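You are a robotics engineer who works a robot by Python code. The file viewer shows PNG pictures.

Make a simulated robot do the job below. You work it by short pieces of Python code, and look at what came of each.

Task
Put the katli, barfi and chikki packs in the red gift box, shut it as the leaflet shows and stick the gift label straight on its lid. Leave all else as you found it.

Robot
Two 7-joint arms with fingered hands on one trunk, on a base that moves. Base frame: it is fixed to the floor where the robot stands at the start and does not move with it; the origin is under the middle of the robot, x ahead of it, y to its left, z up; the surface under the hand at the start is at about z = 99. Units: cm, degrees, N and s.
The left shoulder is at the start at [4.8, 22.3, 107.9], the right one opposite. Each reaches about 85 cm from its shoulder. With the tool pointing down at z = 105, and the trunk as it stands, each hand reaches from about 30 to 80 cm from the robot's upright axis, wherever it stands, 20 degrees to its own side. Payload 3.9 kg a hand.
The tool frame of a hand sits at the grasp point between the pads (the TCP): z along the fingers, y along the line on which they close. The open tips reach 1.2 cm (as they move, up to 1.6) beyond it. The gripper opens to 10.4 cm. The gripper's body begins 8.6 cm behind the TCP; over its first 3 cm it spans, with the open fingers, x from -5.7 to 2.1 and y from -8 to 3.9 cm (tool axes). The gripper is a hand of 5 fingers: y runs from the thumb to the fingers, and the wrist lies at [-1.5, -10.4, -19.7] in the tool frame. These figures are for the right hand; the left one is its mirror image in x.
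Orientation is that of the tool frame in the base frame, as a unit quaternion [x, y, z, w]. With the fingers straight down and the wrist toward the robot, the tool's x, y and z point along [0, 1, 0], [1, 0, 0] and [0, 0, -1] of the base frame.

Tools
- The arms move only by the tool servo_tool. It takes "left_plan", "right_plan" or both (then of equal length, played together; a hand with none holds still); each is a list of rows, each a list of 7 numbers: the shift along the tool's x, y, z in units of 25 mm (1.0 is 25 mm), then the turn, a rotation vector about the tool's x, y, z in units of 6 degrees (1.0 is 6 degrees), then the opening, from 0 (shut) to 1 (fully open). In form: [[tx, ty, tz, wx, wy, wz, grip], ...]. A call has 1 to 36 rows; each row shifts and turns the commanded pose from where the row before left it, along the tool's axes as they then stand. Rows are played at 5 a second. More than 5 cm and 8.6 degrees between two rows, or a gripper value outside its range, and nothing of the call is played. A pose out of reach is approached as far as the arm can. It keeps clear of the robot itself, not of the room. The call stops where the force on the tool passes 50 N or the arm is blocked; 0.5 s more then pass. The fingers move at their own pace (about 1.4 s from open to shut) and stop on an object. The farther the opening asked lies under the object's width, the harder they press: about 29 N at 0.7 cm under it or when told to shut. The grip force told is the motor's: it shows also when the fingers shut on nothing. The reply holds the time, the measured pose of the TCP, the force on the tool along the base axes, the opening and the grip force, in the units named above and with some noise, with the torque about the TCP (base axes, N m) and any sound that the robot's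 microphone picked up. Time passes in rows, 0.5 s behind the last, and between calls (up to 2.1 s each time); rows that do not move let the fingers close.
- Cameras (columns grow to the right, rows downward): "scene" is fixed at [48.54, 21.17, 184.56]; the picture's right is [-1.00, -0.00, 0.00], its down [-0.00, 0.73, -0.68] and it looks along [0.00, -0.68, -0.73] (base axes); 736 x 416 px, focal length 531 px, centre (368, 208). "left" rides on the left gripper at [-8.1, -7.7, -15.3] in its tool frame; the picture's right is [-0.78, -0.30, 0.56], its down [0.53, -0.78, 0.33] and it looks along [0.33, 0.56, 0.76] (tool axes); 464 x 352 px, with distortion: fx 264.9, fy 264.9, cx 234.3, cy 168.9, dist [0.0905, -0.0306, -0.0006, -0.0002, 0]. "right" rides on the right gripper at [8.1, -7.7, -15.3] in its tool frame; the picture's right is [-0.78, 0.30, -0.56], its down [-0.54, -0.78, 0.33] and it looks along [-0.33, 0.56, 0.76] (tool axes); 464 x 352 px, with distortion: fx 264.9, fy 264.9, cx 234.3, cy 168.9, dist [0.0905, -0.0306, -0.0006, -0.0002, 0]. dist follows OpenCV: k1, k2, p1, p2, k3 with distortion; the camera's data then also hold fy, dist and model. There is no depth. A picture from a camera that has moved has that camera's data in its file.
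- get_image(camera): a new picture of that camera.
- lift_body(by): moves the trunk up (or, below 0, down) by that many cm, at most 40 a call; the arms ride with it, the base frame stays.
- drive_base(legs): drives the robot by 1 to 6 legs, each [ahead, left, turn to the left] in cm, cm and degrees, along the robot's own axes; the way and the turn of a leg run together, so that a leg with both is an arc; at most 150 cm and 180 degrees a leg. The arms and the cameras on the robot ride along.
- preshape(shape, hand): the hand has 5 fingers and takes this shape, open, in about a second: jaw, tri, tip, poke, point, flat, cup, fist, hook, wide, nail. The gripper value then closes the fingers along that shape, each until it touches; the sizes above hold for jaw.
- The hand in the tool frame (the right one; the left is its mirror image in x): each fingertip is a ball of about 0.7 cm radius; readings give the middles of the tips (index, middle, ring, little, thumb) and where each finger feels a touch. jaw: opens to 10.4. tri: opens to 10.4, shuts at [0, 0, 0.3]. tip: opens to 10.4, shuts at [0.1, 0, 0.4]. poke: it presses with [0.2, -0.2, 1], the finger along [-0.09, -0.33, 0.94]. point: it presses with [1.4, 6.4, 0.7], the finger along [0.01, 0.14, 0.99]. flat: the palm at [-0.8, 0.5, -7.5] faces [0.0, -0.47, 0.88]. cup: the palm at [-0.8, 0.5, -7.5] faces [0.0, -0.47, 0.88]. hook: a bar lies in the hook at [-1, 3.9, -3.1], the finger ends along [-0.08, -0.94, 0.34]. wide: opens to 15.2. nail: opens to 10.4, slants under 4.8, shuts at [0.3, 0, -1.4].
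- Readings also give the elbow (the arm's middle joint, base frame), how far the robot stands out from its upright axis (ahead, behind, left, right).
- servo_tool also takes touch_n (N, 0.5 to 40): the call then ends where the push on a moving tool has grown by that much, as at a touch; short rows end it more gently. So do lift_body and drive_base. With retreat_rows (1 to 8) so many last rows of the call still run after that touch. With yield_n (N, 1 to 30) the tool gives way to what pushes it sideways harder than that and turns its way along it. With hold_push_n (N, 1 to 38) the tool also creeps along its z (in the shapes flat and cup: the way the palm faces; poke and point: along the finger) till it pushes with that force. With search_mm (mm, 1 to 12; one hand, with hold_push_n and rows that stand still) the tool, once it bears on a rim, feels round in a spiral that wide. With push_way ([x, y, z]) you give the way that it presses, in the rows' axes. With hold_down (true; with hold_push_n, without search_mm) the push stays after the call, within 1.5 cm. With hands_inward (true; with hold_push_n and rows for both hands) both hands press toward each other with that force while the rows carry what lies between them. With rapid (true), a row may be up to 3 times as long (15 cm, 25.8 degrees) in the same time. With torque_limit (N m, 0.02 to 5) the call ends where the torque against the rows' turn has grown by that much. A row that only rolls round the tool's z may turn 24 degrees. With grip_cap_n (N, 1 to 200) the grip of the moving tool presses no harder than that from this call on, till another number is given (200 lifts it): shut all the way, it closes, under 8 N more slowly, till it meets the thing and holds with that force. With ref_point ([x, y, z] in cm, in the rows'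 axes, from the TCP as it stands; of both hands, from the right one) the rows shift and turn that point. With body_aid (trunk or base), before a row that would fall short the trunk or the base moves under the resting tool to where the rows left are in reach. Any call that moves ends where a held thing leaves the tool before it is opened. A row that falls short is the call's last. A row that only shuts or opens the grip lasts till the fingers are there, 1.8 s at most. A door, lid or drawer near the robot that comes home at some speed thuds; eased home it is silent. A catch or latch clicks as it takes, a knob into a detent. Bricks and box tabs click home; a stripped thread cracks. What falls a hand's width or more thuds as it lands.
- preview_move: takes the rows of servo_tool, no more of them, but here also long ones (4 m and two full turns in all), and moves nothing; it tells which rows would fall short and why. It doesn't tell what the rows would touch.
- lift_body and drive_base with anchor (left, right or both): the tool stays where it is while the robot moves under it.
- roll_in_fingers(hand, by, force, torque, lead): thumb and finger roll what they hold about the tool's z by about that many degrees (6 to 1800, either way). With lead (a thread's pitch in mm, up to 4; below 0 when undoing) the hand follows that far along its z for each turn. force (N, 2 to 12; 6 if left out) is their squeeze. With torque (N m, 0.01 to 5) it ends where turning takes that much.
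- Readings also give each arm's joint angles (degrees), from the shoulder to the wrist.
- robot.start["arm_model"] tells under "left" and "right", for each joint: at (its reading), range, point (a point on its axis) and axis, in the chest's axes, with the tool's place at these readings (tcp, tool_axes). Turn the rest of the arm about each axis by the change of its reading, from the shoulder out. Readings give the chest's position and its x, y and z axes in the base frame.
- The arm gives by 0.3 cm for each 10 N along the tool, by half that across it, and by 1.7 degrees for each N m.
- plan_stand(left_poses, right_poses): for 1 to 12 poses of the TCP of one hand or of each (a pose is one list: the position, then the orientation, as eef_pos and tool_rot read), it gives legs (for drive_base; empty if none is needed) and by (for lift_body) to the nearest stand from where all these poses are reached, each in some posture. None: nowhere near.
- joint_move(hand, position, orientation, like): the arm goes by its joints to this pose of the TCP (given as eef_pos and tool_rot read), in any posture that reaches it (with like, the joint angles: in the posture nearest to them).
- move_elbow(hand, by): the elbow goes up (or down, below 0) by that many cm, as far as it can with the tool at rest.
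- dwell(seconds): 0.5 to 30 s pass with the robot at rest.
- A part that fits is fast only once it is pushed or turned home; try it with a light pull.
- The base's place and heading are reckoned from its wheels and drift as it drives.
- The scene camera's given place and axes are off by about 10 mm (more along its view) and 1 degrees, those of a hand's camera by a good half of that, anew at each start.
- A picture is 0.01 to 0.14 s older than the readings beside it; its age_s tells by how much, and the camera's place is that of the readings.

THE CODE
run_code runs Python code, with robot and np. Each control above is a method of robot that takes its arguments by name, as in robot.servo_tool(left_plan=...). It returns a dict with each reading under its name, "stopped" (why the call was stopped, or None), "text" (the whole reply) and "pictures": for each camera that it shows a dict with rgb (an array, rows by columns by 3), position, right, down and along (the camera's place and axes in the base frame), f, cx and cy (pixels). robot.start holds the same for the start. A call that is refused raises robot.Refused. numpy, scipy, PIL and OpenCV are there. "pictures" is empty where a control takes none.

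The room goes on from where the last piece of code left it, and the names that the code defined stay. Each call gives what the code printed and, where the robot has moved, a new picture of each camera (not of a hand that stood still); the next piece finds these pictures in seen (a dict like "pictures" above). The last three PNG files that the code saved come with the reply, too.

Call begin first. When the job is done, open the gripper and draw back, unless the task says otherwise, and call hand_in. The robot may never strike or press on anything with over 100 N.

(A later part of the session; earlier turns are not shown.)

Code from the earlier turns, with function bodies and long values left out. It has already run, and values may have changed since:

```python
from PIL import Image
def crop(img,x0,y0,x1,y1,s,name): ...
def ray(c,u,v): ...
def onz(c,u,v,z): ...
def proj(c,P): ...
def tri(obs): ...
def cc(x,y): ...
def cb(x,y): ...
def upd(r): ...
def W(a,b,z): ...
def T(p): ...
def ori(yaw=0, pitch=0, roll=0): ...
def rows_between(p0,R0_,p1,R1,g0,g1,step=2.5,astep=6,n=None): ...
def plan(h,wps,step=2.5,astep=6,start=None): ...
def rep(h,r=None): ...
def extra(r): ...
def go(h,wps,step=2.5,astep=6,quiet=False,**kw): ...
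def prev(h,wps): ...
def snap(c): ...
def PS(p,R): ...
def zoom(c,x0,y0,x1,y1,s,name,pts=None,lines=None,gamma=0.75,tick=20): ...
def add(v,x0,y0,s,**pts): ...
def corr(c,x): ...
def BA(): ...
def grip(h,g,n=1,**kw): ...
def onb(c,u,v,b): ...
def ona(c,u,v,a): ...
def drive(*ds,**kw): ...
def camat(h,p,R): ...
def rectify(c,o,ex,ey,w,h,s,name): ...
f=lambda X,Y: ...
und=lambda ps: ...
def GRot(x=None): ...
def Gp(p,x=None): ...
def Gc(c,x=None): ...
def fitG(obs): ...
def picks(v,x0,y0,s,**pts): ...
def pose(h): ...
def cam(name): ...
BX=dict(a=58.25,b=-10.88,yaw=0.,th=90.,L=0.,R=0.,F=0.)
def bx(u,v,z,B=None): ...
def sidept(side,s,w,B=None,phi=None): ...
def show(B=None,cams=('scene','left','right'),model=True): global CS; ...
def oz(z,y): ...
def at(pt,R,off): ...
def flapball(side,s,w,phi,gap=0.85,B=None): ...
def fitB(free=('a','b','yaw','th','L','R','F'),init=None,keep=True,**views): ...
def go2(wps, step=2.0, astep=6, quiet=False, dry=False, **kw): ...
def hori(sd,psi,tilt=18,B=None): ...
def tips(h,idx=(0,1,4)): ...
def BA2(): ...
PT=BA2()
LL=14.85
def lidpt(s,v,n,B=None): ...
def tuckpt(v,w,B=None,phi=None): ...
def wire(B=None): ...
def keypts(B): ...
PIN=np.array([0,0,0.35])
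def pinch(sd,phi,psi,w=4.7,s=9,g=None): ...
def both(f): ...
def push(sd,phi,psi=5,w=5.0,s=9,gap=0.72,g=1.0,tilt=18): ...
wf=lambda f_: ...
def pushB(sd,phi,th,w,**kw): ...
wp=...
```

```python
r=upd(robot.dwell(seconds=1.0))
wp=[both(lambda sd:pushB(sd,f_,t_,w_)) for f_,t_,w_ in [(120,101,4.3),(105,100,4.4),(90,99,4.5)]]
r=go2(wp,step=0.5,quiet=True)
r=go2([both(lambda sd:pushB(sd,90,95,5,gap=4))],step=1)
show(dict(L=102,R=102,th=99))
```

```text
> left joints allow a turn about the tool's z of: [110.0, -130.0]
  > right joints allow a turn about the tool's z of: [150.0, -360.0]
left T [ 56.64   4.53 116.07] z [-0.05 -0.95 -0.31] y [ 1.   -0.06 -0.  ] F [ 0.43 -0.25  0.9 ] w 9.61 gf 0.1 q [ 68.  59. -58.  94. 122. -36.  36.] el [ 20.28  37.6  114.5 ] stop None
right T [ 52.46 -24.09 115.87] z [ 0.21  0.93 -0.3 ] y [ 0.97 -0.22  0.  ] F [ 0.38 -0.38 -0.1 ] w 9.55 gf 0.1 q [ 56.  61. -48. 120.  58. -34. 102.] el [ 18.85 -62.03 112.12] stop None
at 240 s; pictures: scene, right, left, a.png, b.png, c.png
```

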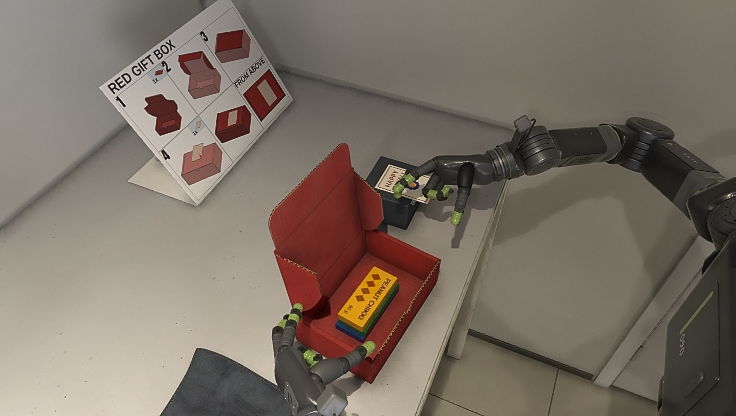

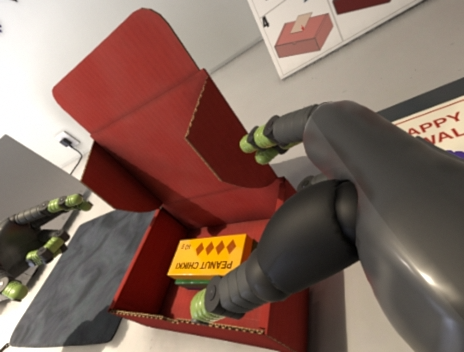

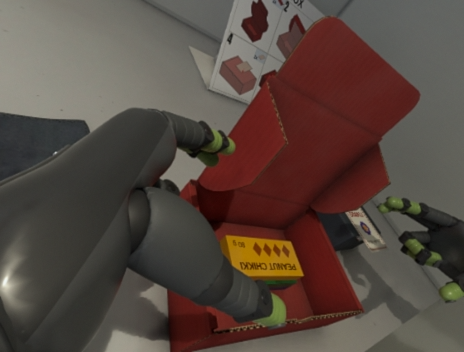

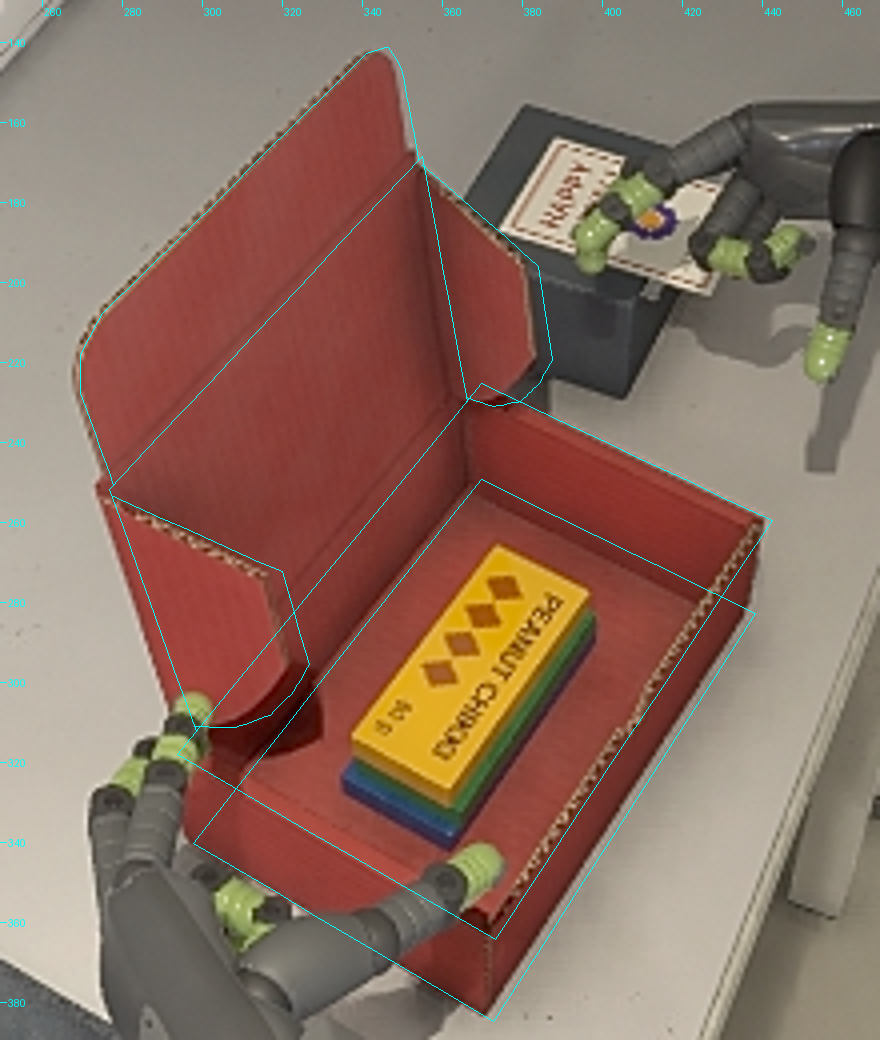

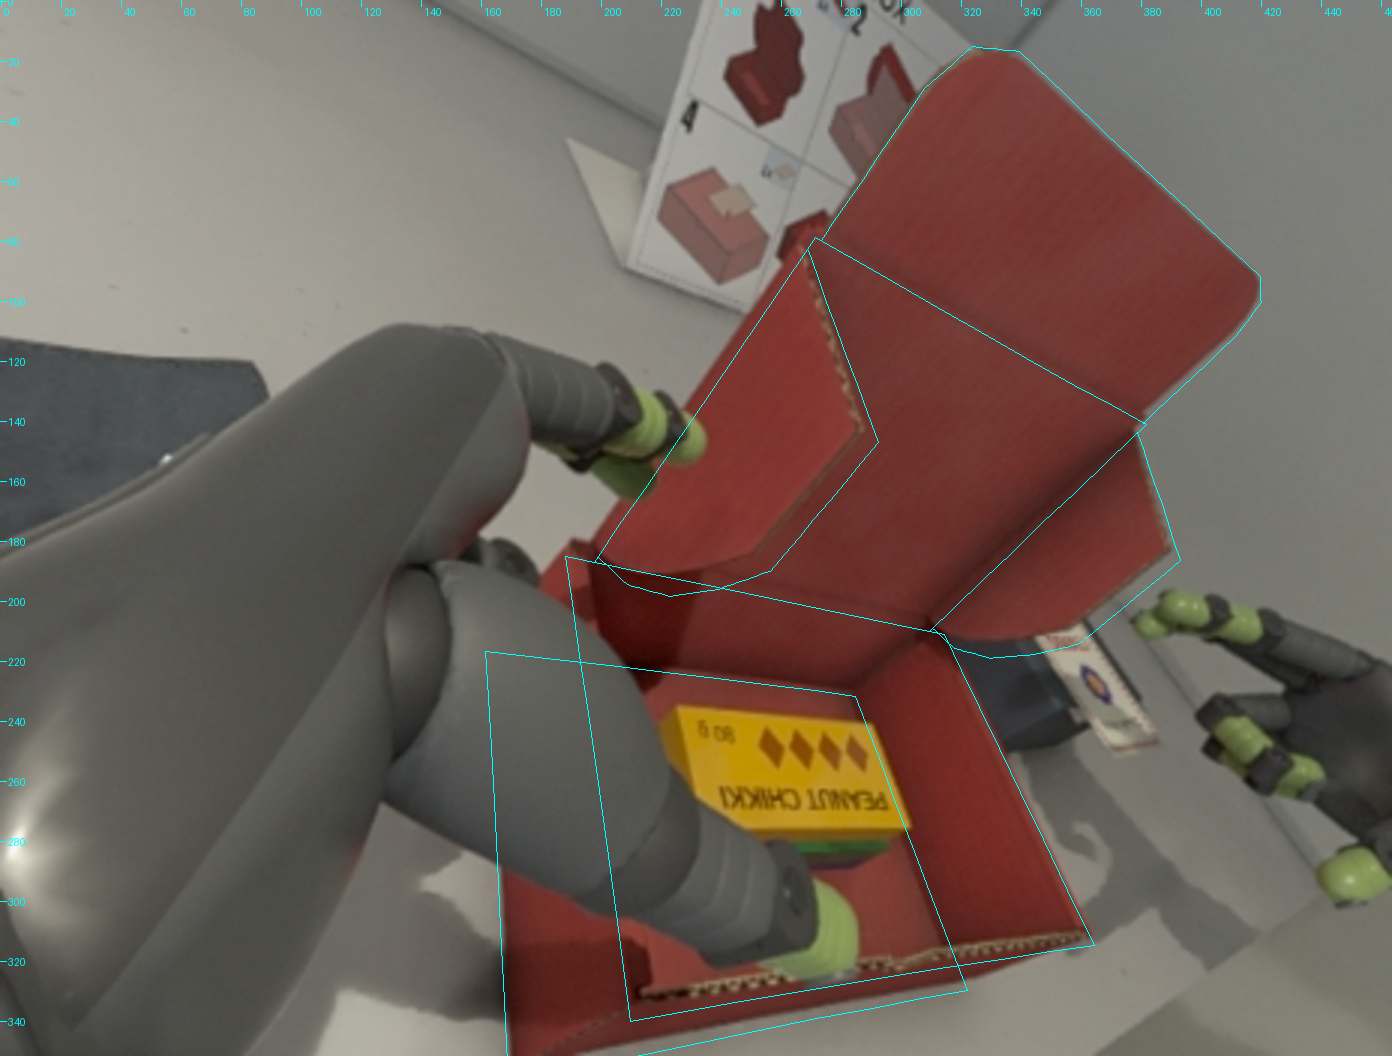

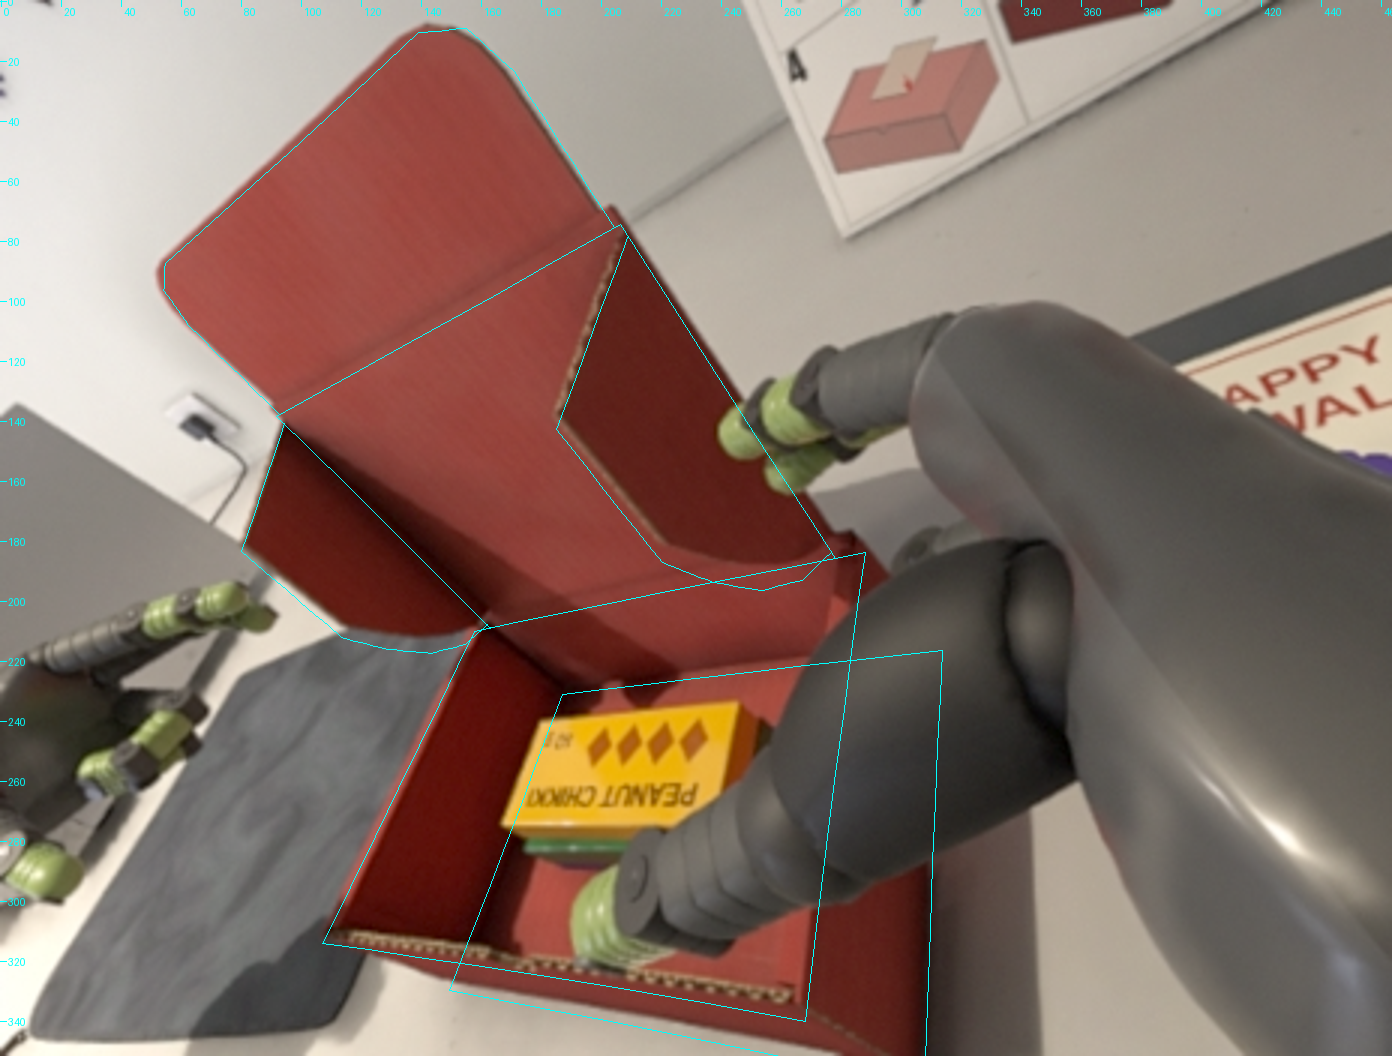

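```python
fitB(init=dict(L=100,R=103,th=98),scene=dict(FRt=(764,518),FLb=(485,1016),R1=(524,265),R2=(534,356),L1=(266,578),L2=(287,667),lidL=(96,484),lidR=(420,153),BRt=(470,383)),
     left=dict(lidL=(811,234),L1=(866,429),L2=(755,551),R1=(1172,548),lidR=(1146,417),FRt=(1088,938),TR=(1256,272)),
     right=dict(R1=(560,420),R2=(664,543),lidR=(613,204),lidL=(272,406),L1=(244,542),FLt=(330,936),TL=(156,270)));
```

```text
{'a': 57.4, 'b': -10.2, 'yaw': -7.9, 'th': 99.0, 'L': 98.1, 'R': 103.5, 'F': 1.0} res [0.8 0.4 0.4 1.4 0.7 1.6 0.5 2.  1.1 2.2 1.  2.3 0.6 1.9 2.  8.2 0.6 2.4 5.5 3.5 1.1 2.  6.7]
at 240 s; pictures: none, as the robot has not moved
```

```python
def bori(yaw=0,pitch=0,roll=0): return ori(BX['yaw']+yaw,pitch,roll)
def tball(v,w,phi,gap,th):
    B={**BX,'th':th};p=np.radians(phi)
    return lidpt(LL+w*np.cos(p)+gap*np.sin(p),v,w*np.sin(p)-gap*np.cos(p),B)
def tpinch(th,phi,pit,w=4.9,v=-2,g=None):
    R=bori(0,pit);return (at(tball(v,w,phi,-0.12,th),R,PIN),R,g)
r=go('left',[(W(52,12,117),hori('L',10))],quiet=True)
r=go('right',[(W(50,-27,120),hori('R',10)),(W(54,-20,130),bori(15,35),0.5)])
r=upd(robot.lift_body(by=4));rep('right');rep('left')
seq=[(99,0,5),(90,0,8),(90,10,22),(90,25,38),(90,45,55),(90,65,68),(90,85,80),(90,107,88)]
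prev('right',[tpinch(99,0,12,w=10)]+[tpinch(*s_) for s_ in seq])
```

```text
> right joints allow a turn about the tool's z of: [120.0, -210.0]
right T [ 54.06 -20.02 129.87] z [ 0.57  0.07 -0.82] y [0.81 0.1  0.57] F [-0.73 -0.85  0.8 ] w 5.15 gf 0.0 q [102.  35. -65. 114.  43. -88.  64.] el [ 31.01 -50.96 127.34] stop None
right T [ 54.13 -20.08 133.94] z [ 0.57  0.07 -0.82] y [0.81 0.1  0.57] F [-0.2 -0.3 -0.1] w 5.15 gf 0.1 q [  83.   23.  -42.  114.   30. -100.   47.] el [ 34.1  -45.61 123.16] stop None
left T [ 51.94  12.12 120.94] z [ 0.03 -0.95 -0.31] y [ 1.    0.04 -0.01] F [-0.1 -0.8  0.2] w 9.61 gf 0.0 q [ 39.  64. -22. 102. 111. -46.  43.] el [ 13.18  39.64 114.69] stop None
every row is in reach
right fingertips at the last pose, as now bent (base frame): [[51.3, -33.5, 123.1], [50.4, -35.0, 123.1], [44.4, -33.4, 119.3], [43.3, -34.1, 119.2], [50.5, -34.1, 116.4]]
at 250 s; pictures: scene, right, left
```

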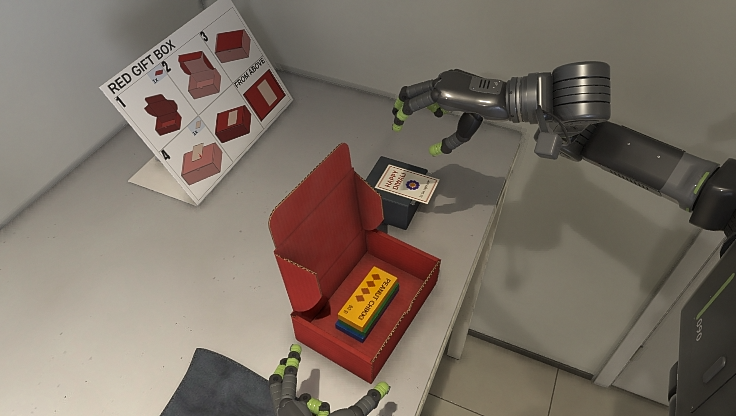

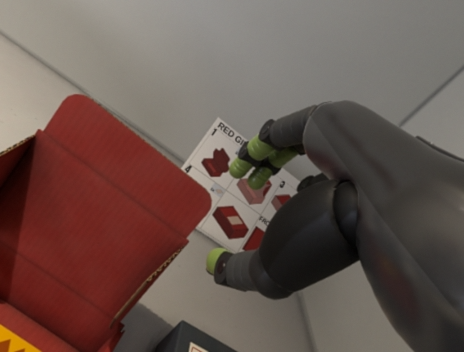

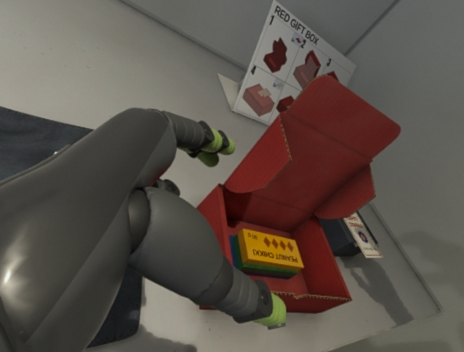

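```python
r=go('right',[tpinch(99,0,12,w=10.5)],step=2)
r=go('right',[tpinch(98,0,5,w=7),tpinch(96,0,5)],step=0.8)
r=go('right',[tpinch(93,0,5,g=0.2)],step=0.3,quiet=True)
r=grip('right',0.0,2,grip_cap_n=15)
r=go('right',[tpinch(90,0,8)],step=0.3)
show(dict(th=90))
```

```text
> right joints allow a turn about the tool's z of: [30.0, -60.0]
right T [ 68.61 -13.73 132.05] z [ 0.2  -0.03 -0.98] y [ 0.97 -0.13  0.21] F [-1.13  1.15  0.3 ] w 5.15 gf 0.1 q [102.  -3. -53.  44.  34. -89.  42.] el [ 34.86 -30.04 133.34] stop None
  > right joints allow a turn about the tool's z of: [30.0, -70.0]
right T [ 66.56 -13.37 126.31] z [ 0.09 -0.01 -1.  ] y [ 0.99 -0.14  0.09] F [-0.59 -0.14  0.1 ] w 5.15 gf 0.0 q [101.   2. -65.  52.  48. -90.  50.] el [ 35.11 -32.87 131.91] stop None
  > right_touch: [[0.79, 0.41, 0.2], [-0.93, 0.35, 0.2], -, -, [0.09, 0.17, 0.04]]
  > right joints allow a turn about the tool's z of: [40.0, -70.0]
right T [ 65.43 -13.37 126.42] z [ 0.08 -0.01 -1.  ] y [ 0.99 -0.13  0.08] F [0.96 0.29 1.2 ] w 0.99 gf 15.3 q [100.   3. -64.  55.  48. -93.  51.] el [ 35.26 -33.62 131.76] stop None
  tips [[0.81, 0.9, 0.24], [-0.92, 0.89, 0.28], [-2.52, -0.61, -6.53], [-3.73, -0.56, -7.01], [0.11, -0.45, 0.03]]
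  > right_touch: [[0.89, 0.37, 0.33], [-0.8, 0.45, 0.24], -, -, [0.03, 0.05, 0.08]]
  > right joints allow a turn about the tool's z of: [50.0, -80.0]
right T [ 64.71 -13.37 126.49] z [ 0.14 -0.02 -0.99] y [ 0.98 -0.14  0.14] F [0.7 0.4 3.1] w 0.71 gf 15.0 q [100.   5. -65.  62.  46. -94.  55.] el [ 35.44 -34.77 131.37] stop None
at 263 s; pictures: scene, right, a.png, b.png, c.png
```

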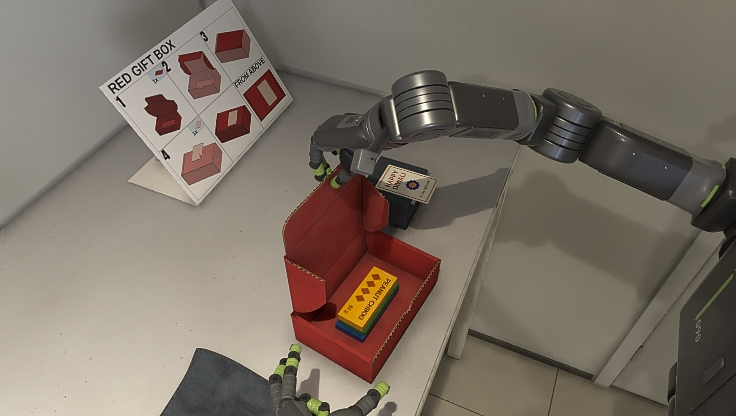

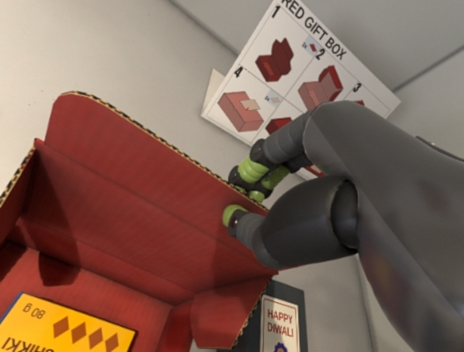

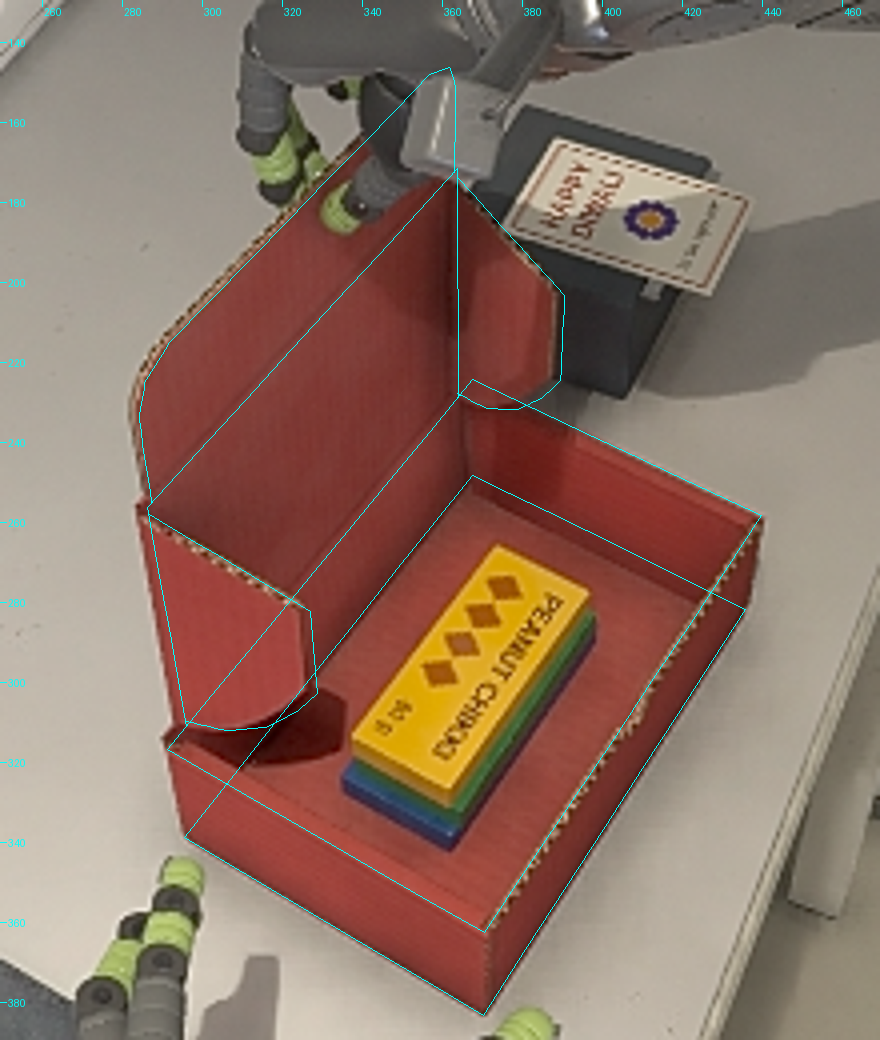

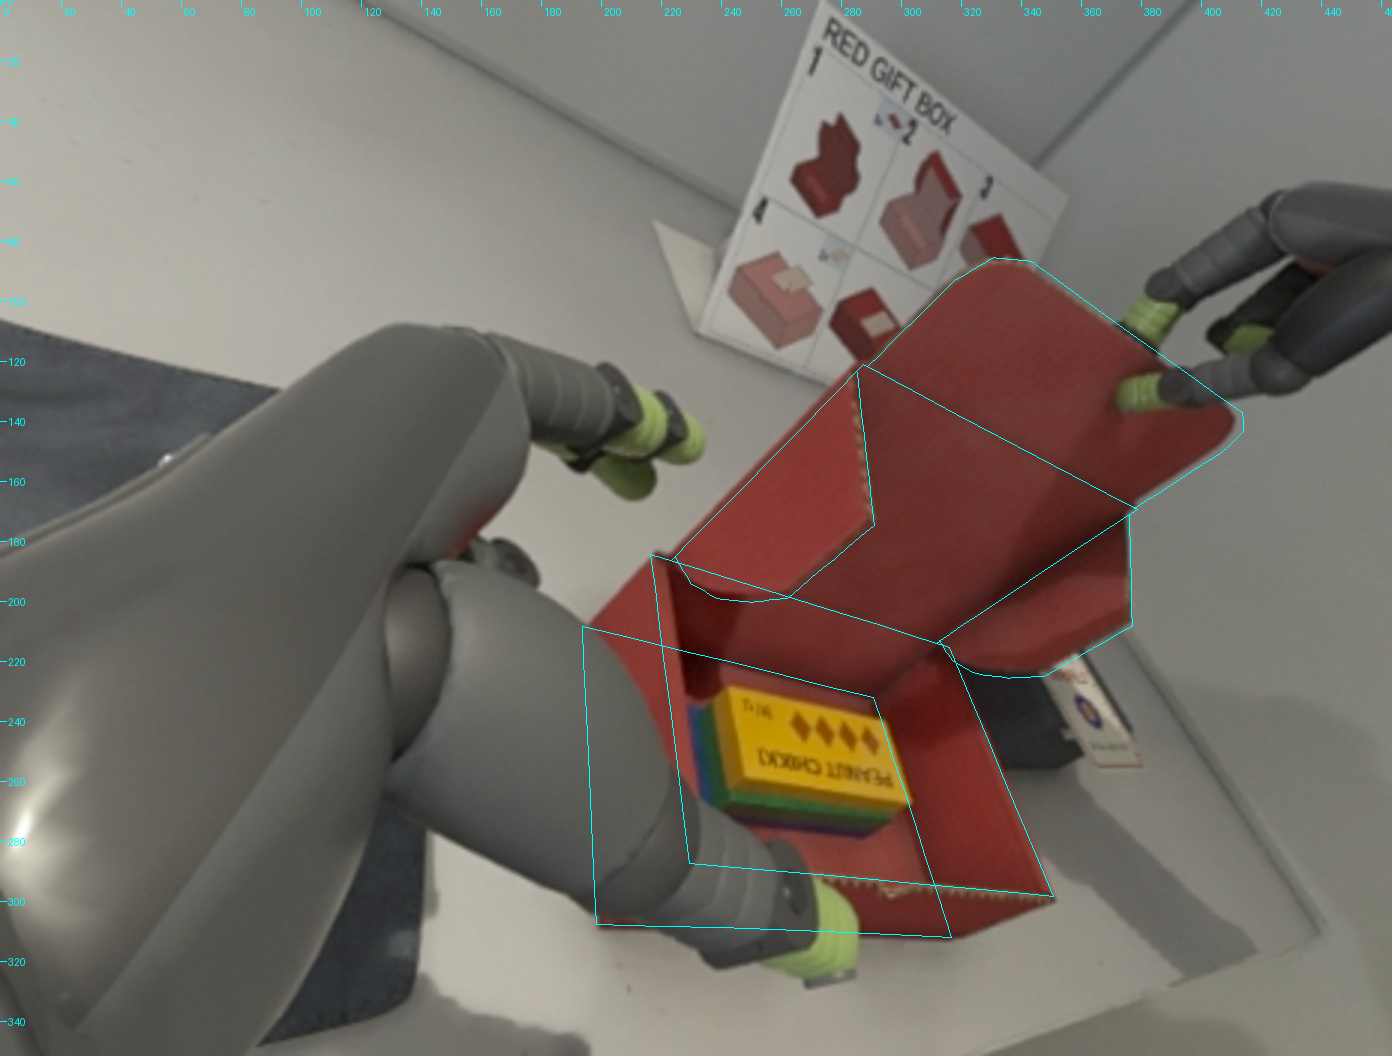

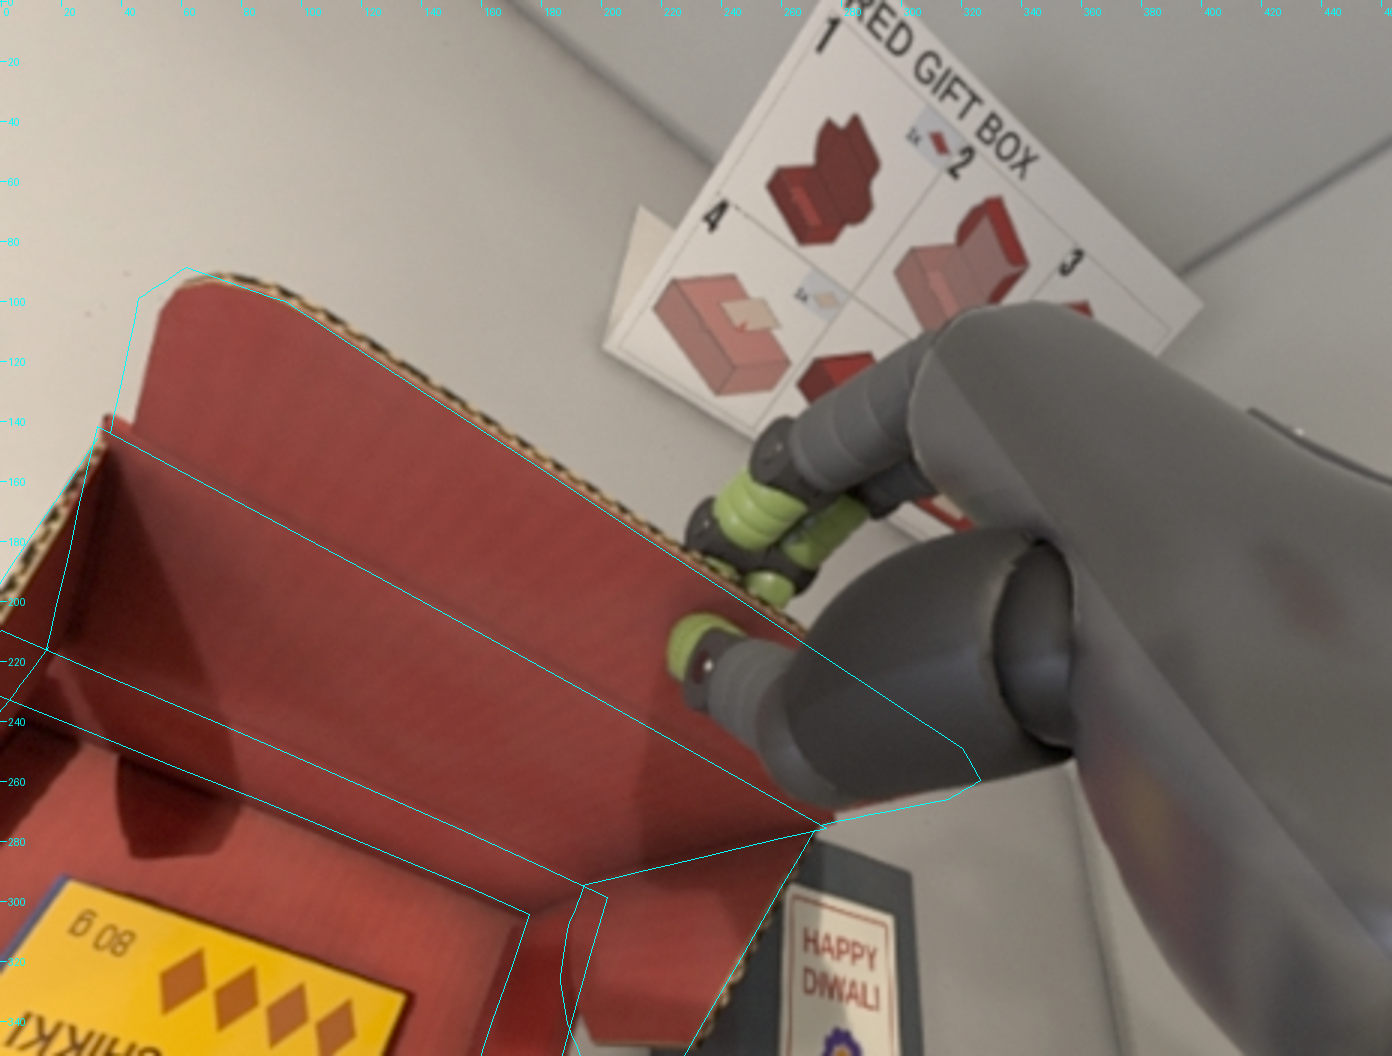

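```python
zoom(CS['scene'],360,140,460,220,10,'d.png',pts=[PT[n] for n in PT if n[:3] in('lab','flo')])
r=go('right',[tpinch(*s_) for s_ in [(90,4,15),(90,12,24),(90,25,38),(90,45,55),(90,65,68)]],step=0.5,astep=2.5)
print(r['right_moment'])
show(dict(th=90,F=65),cams=('scene','left'))
Image.open('d.png').save('c.png')
```

```text
> right_touch: [[0.96, 0.66, 0.19], [-0.84, 0.66, 0.24], -, -, [0.12, 0.29, 0.12]]
  > right joints allow a turn about the tool's z of: [80.0, -110.0]
right T [ 59.62 -12.42 123.97] z [ 0.92 -0.12 -0.37] y [ 0.37 -0.05  0.93] F [-2.54 -0.41  8.6 ] w 0.77 gf 15.1 q [ 88.  16. -94. 105. -18. -98.  93.] el [ 35.12 -40.99 123.73] stop None
[-0.01, -0.04, -0.02]
at 272 s; pictures: scene, right, a.png, b.png, c.png
```

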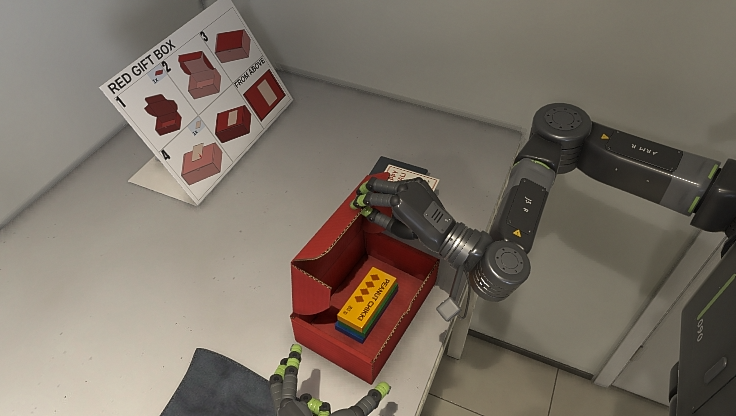

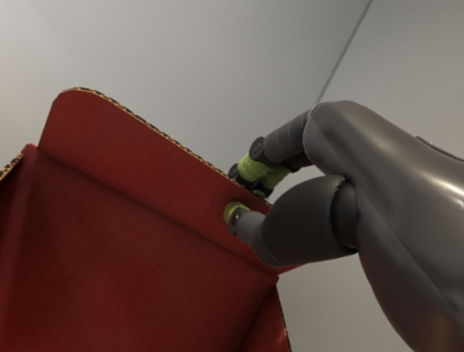

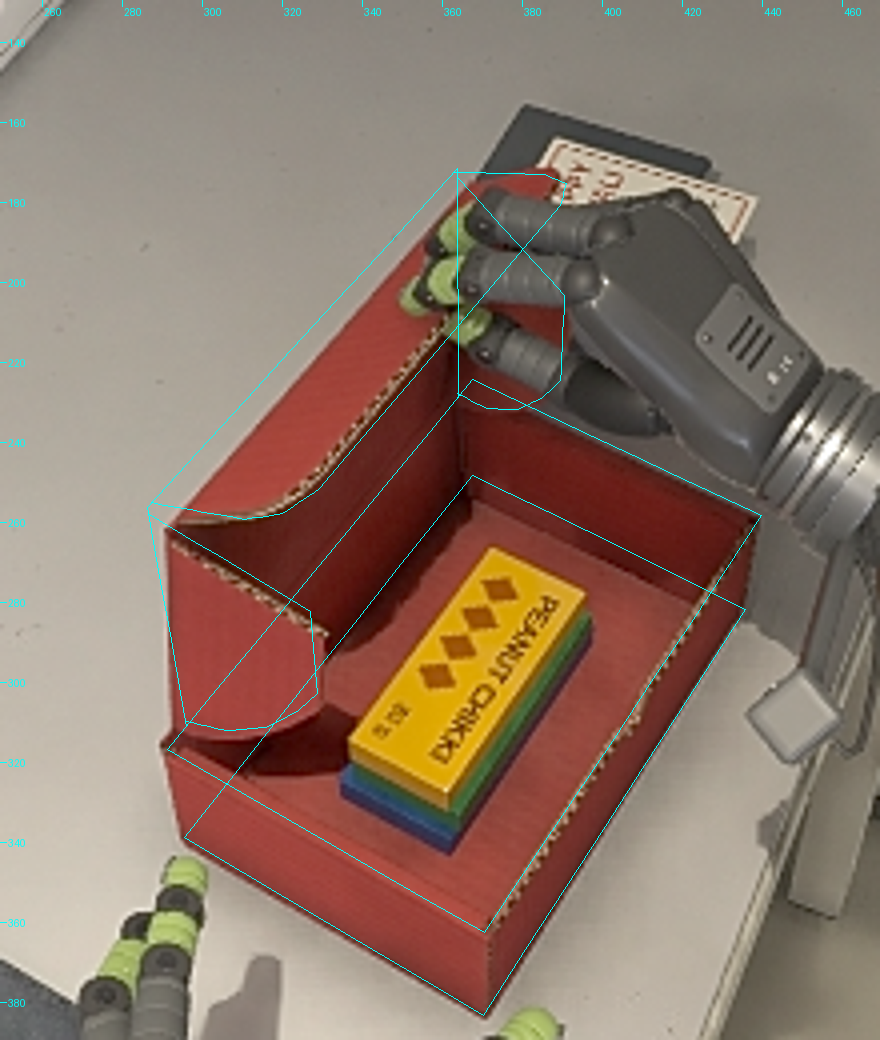

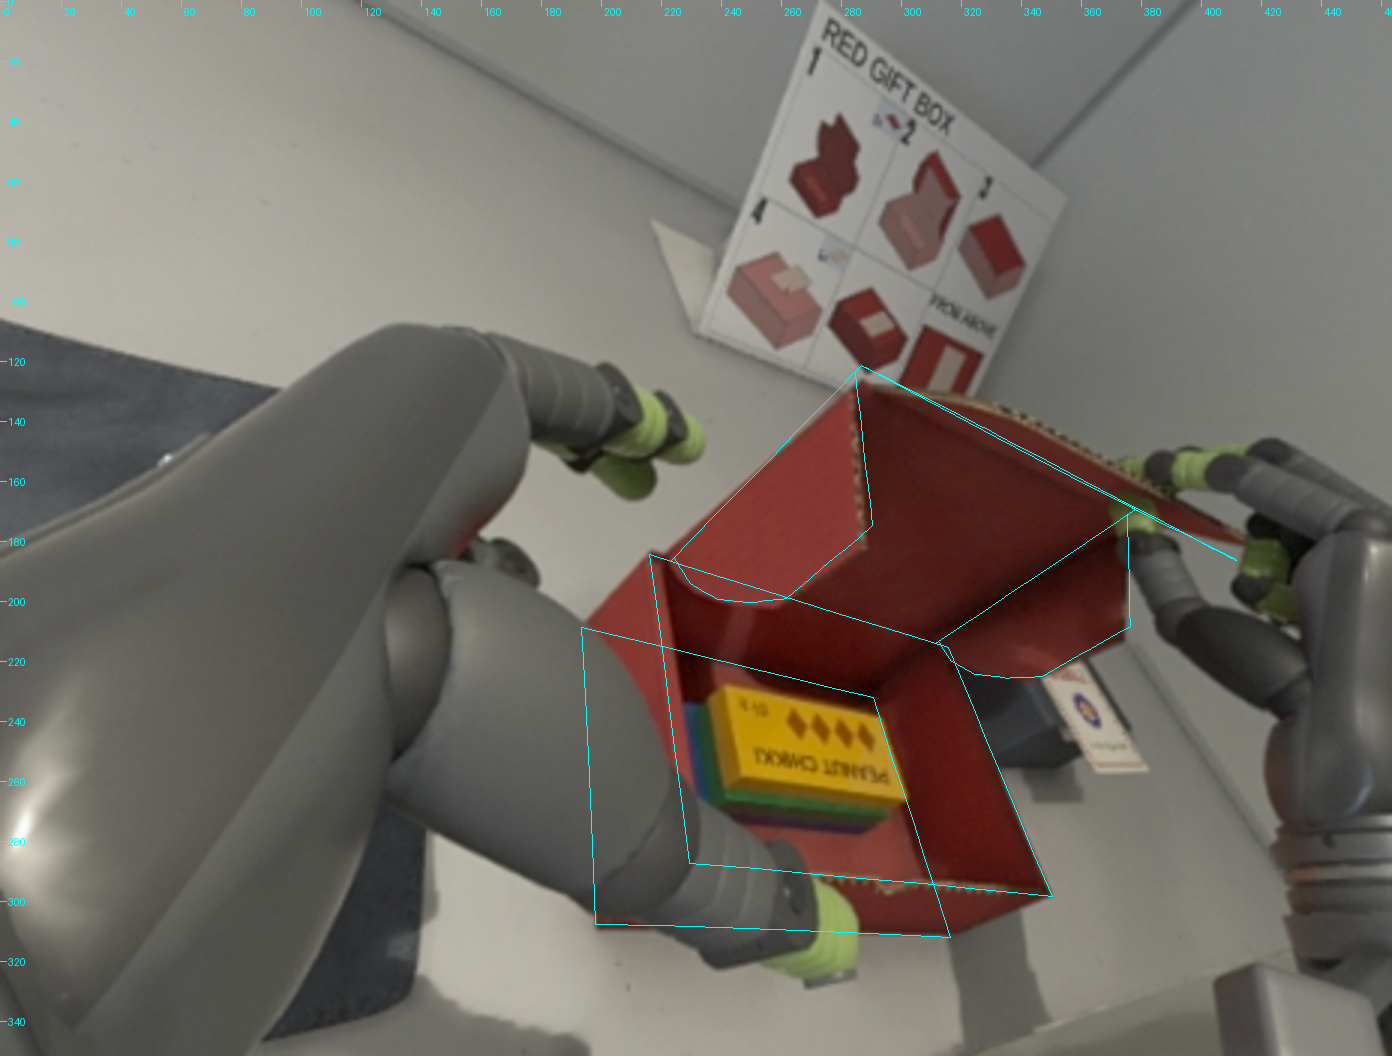

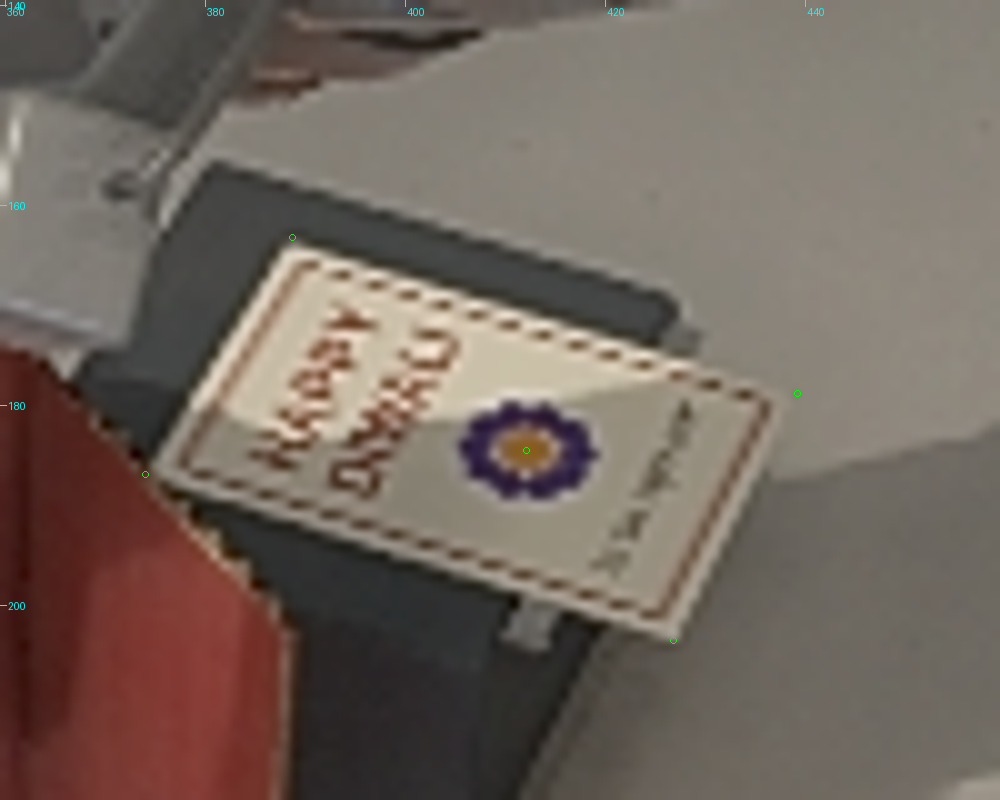

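```python
wp=[tpinch(*s_) for s_ in [(91,75,75),(91,88,82),(91,103,88)]]
prev('right',wp)
r=go('right',wp,step=0.4,astep=2.5)
print(r['right_moment'])
show(dict(th=90,F=100),cams=('scene','left','right'))
```

```text
every row is in reach
right fingertips at the last pose, as now bent (base frame): [[51.6, -33.6, 120.4], [50.7, -35.2, 120.5], [43.9, -33.1, 119.4], [42.9, -33.9, 119.2], [50.9, -34.1, 119.2]]
  > right_touch: [[0.86, 0.55, 0.44], [-0.73, 0.53, 0.57], -, -, [0.17, 0.01, 0.04]]
  > right joints allow a turn about the tool's z of: [120.0, -180.0]
right T [ 59.96 -12.46 119.67] z [ 0.99 -0.13 -0.04] y [ 0.04 -0.    1.  ] F [-0.19  2.52  5.  ] w 0.75 gf 15.1 q [  82.   13. -107.   95.  -43. -102.  104.] el [ 35.18 -39.33 120.32] stop None
[-0.04, -0.08, 0.04]
at 278 s; pictures: scene, right, a.png, b.png, c.png
```

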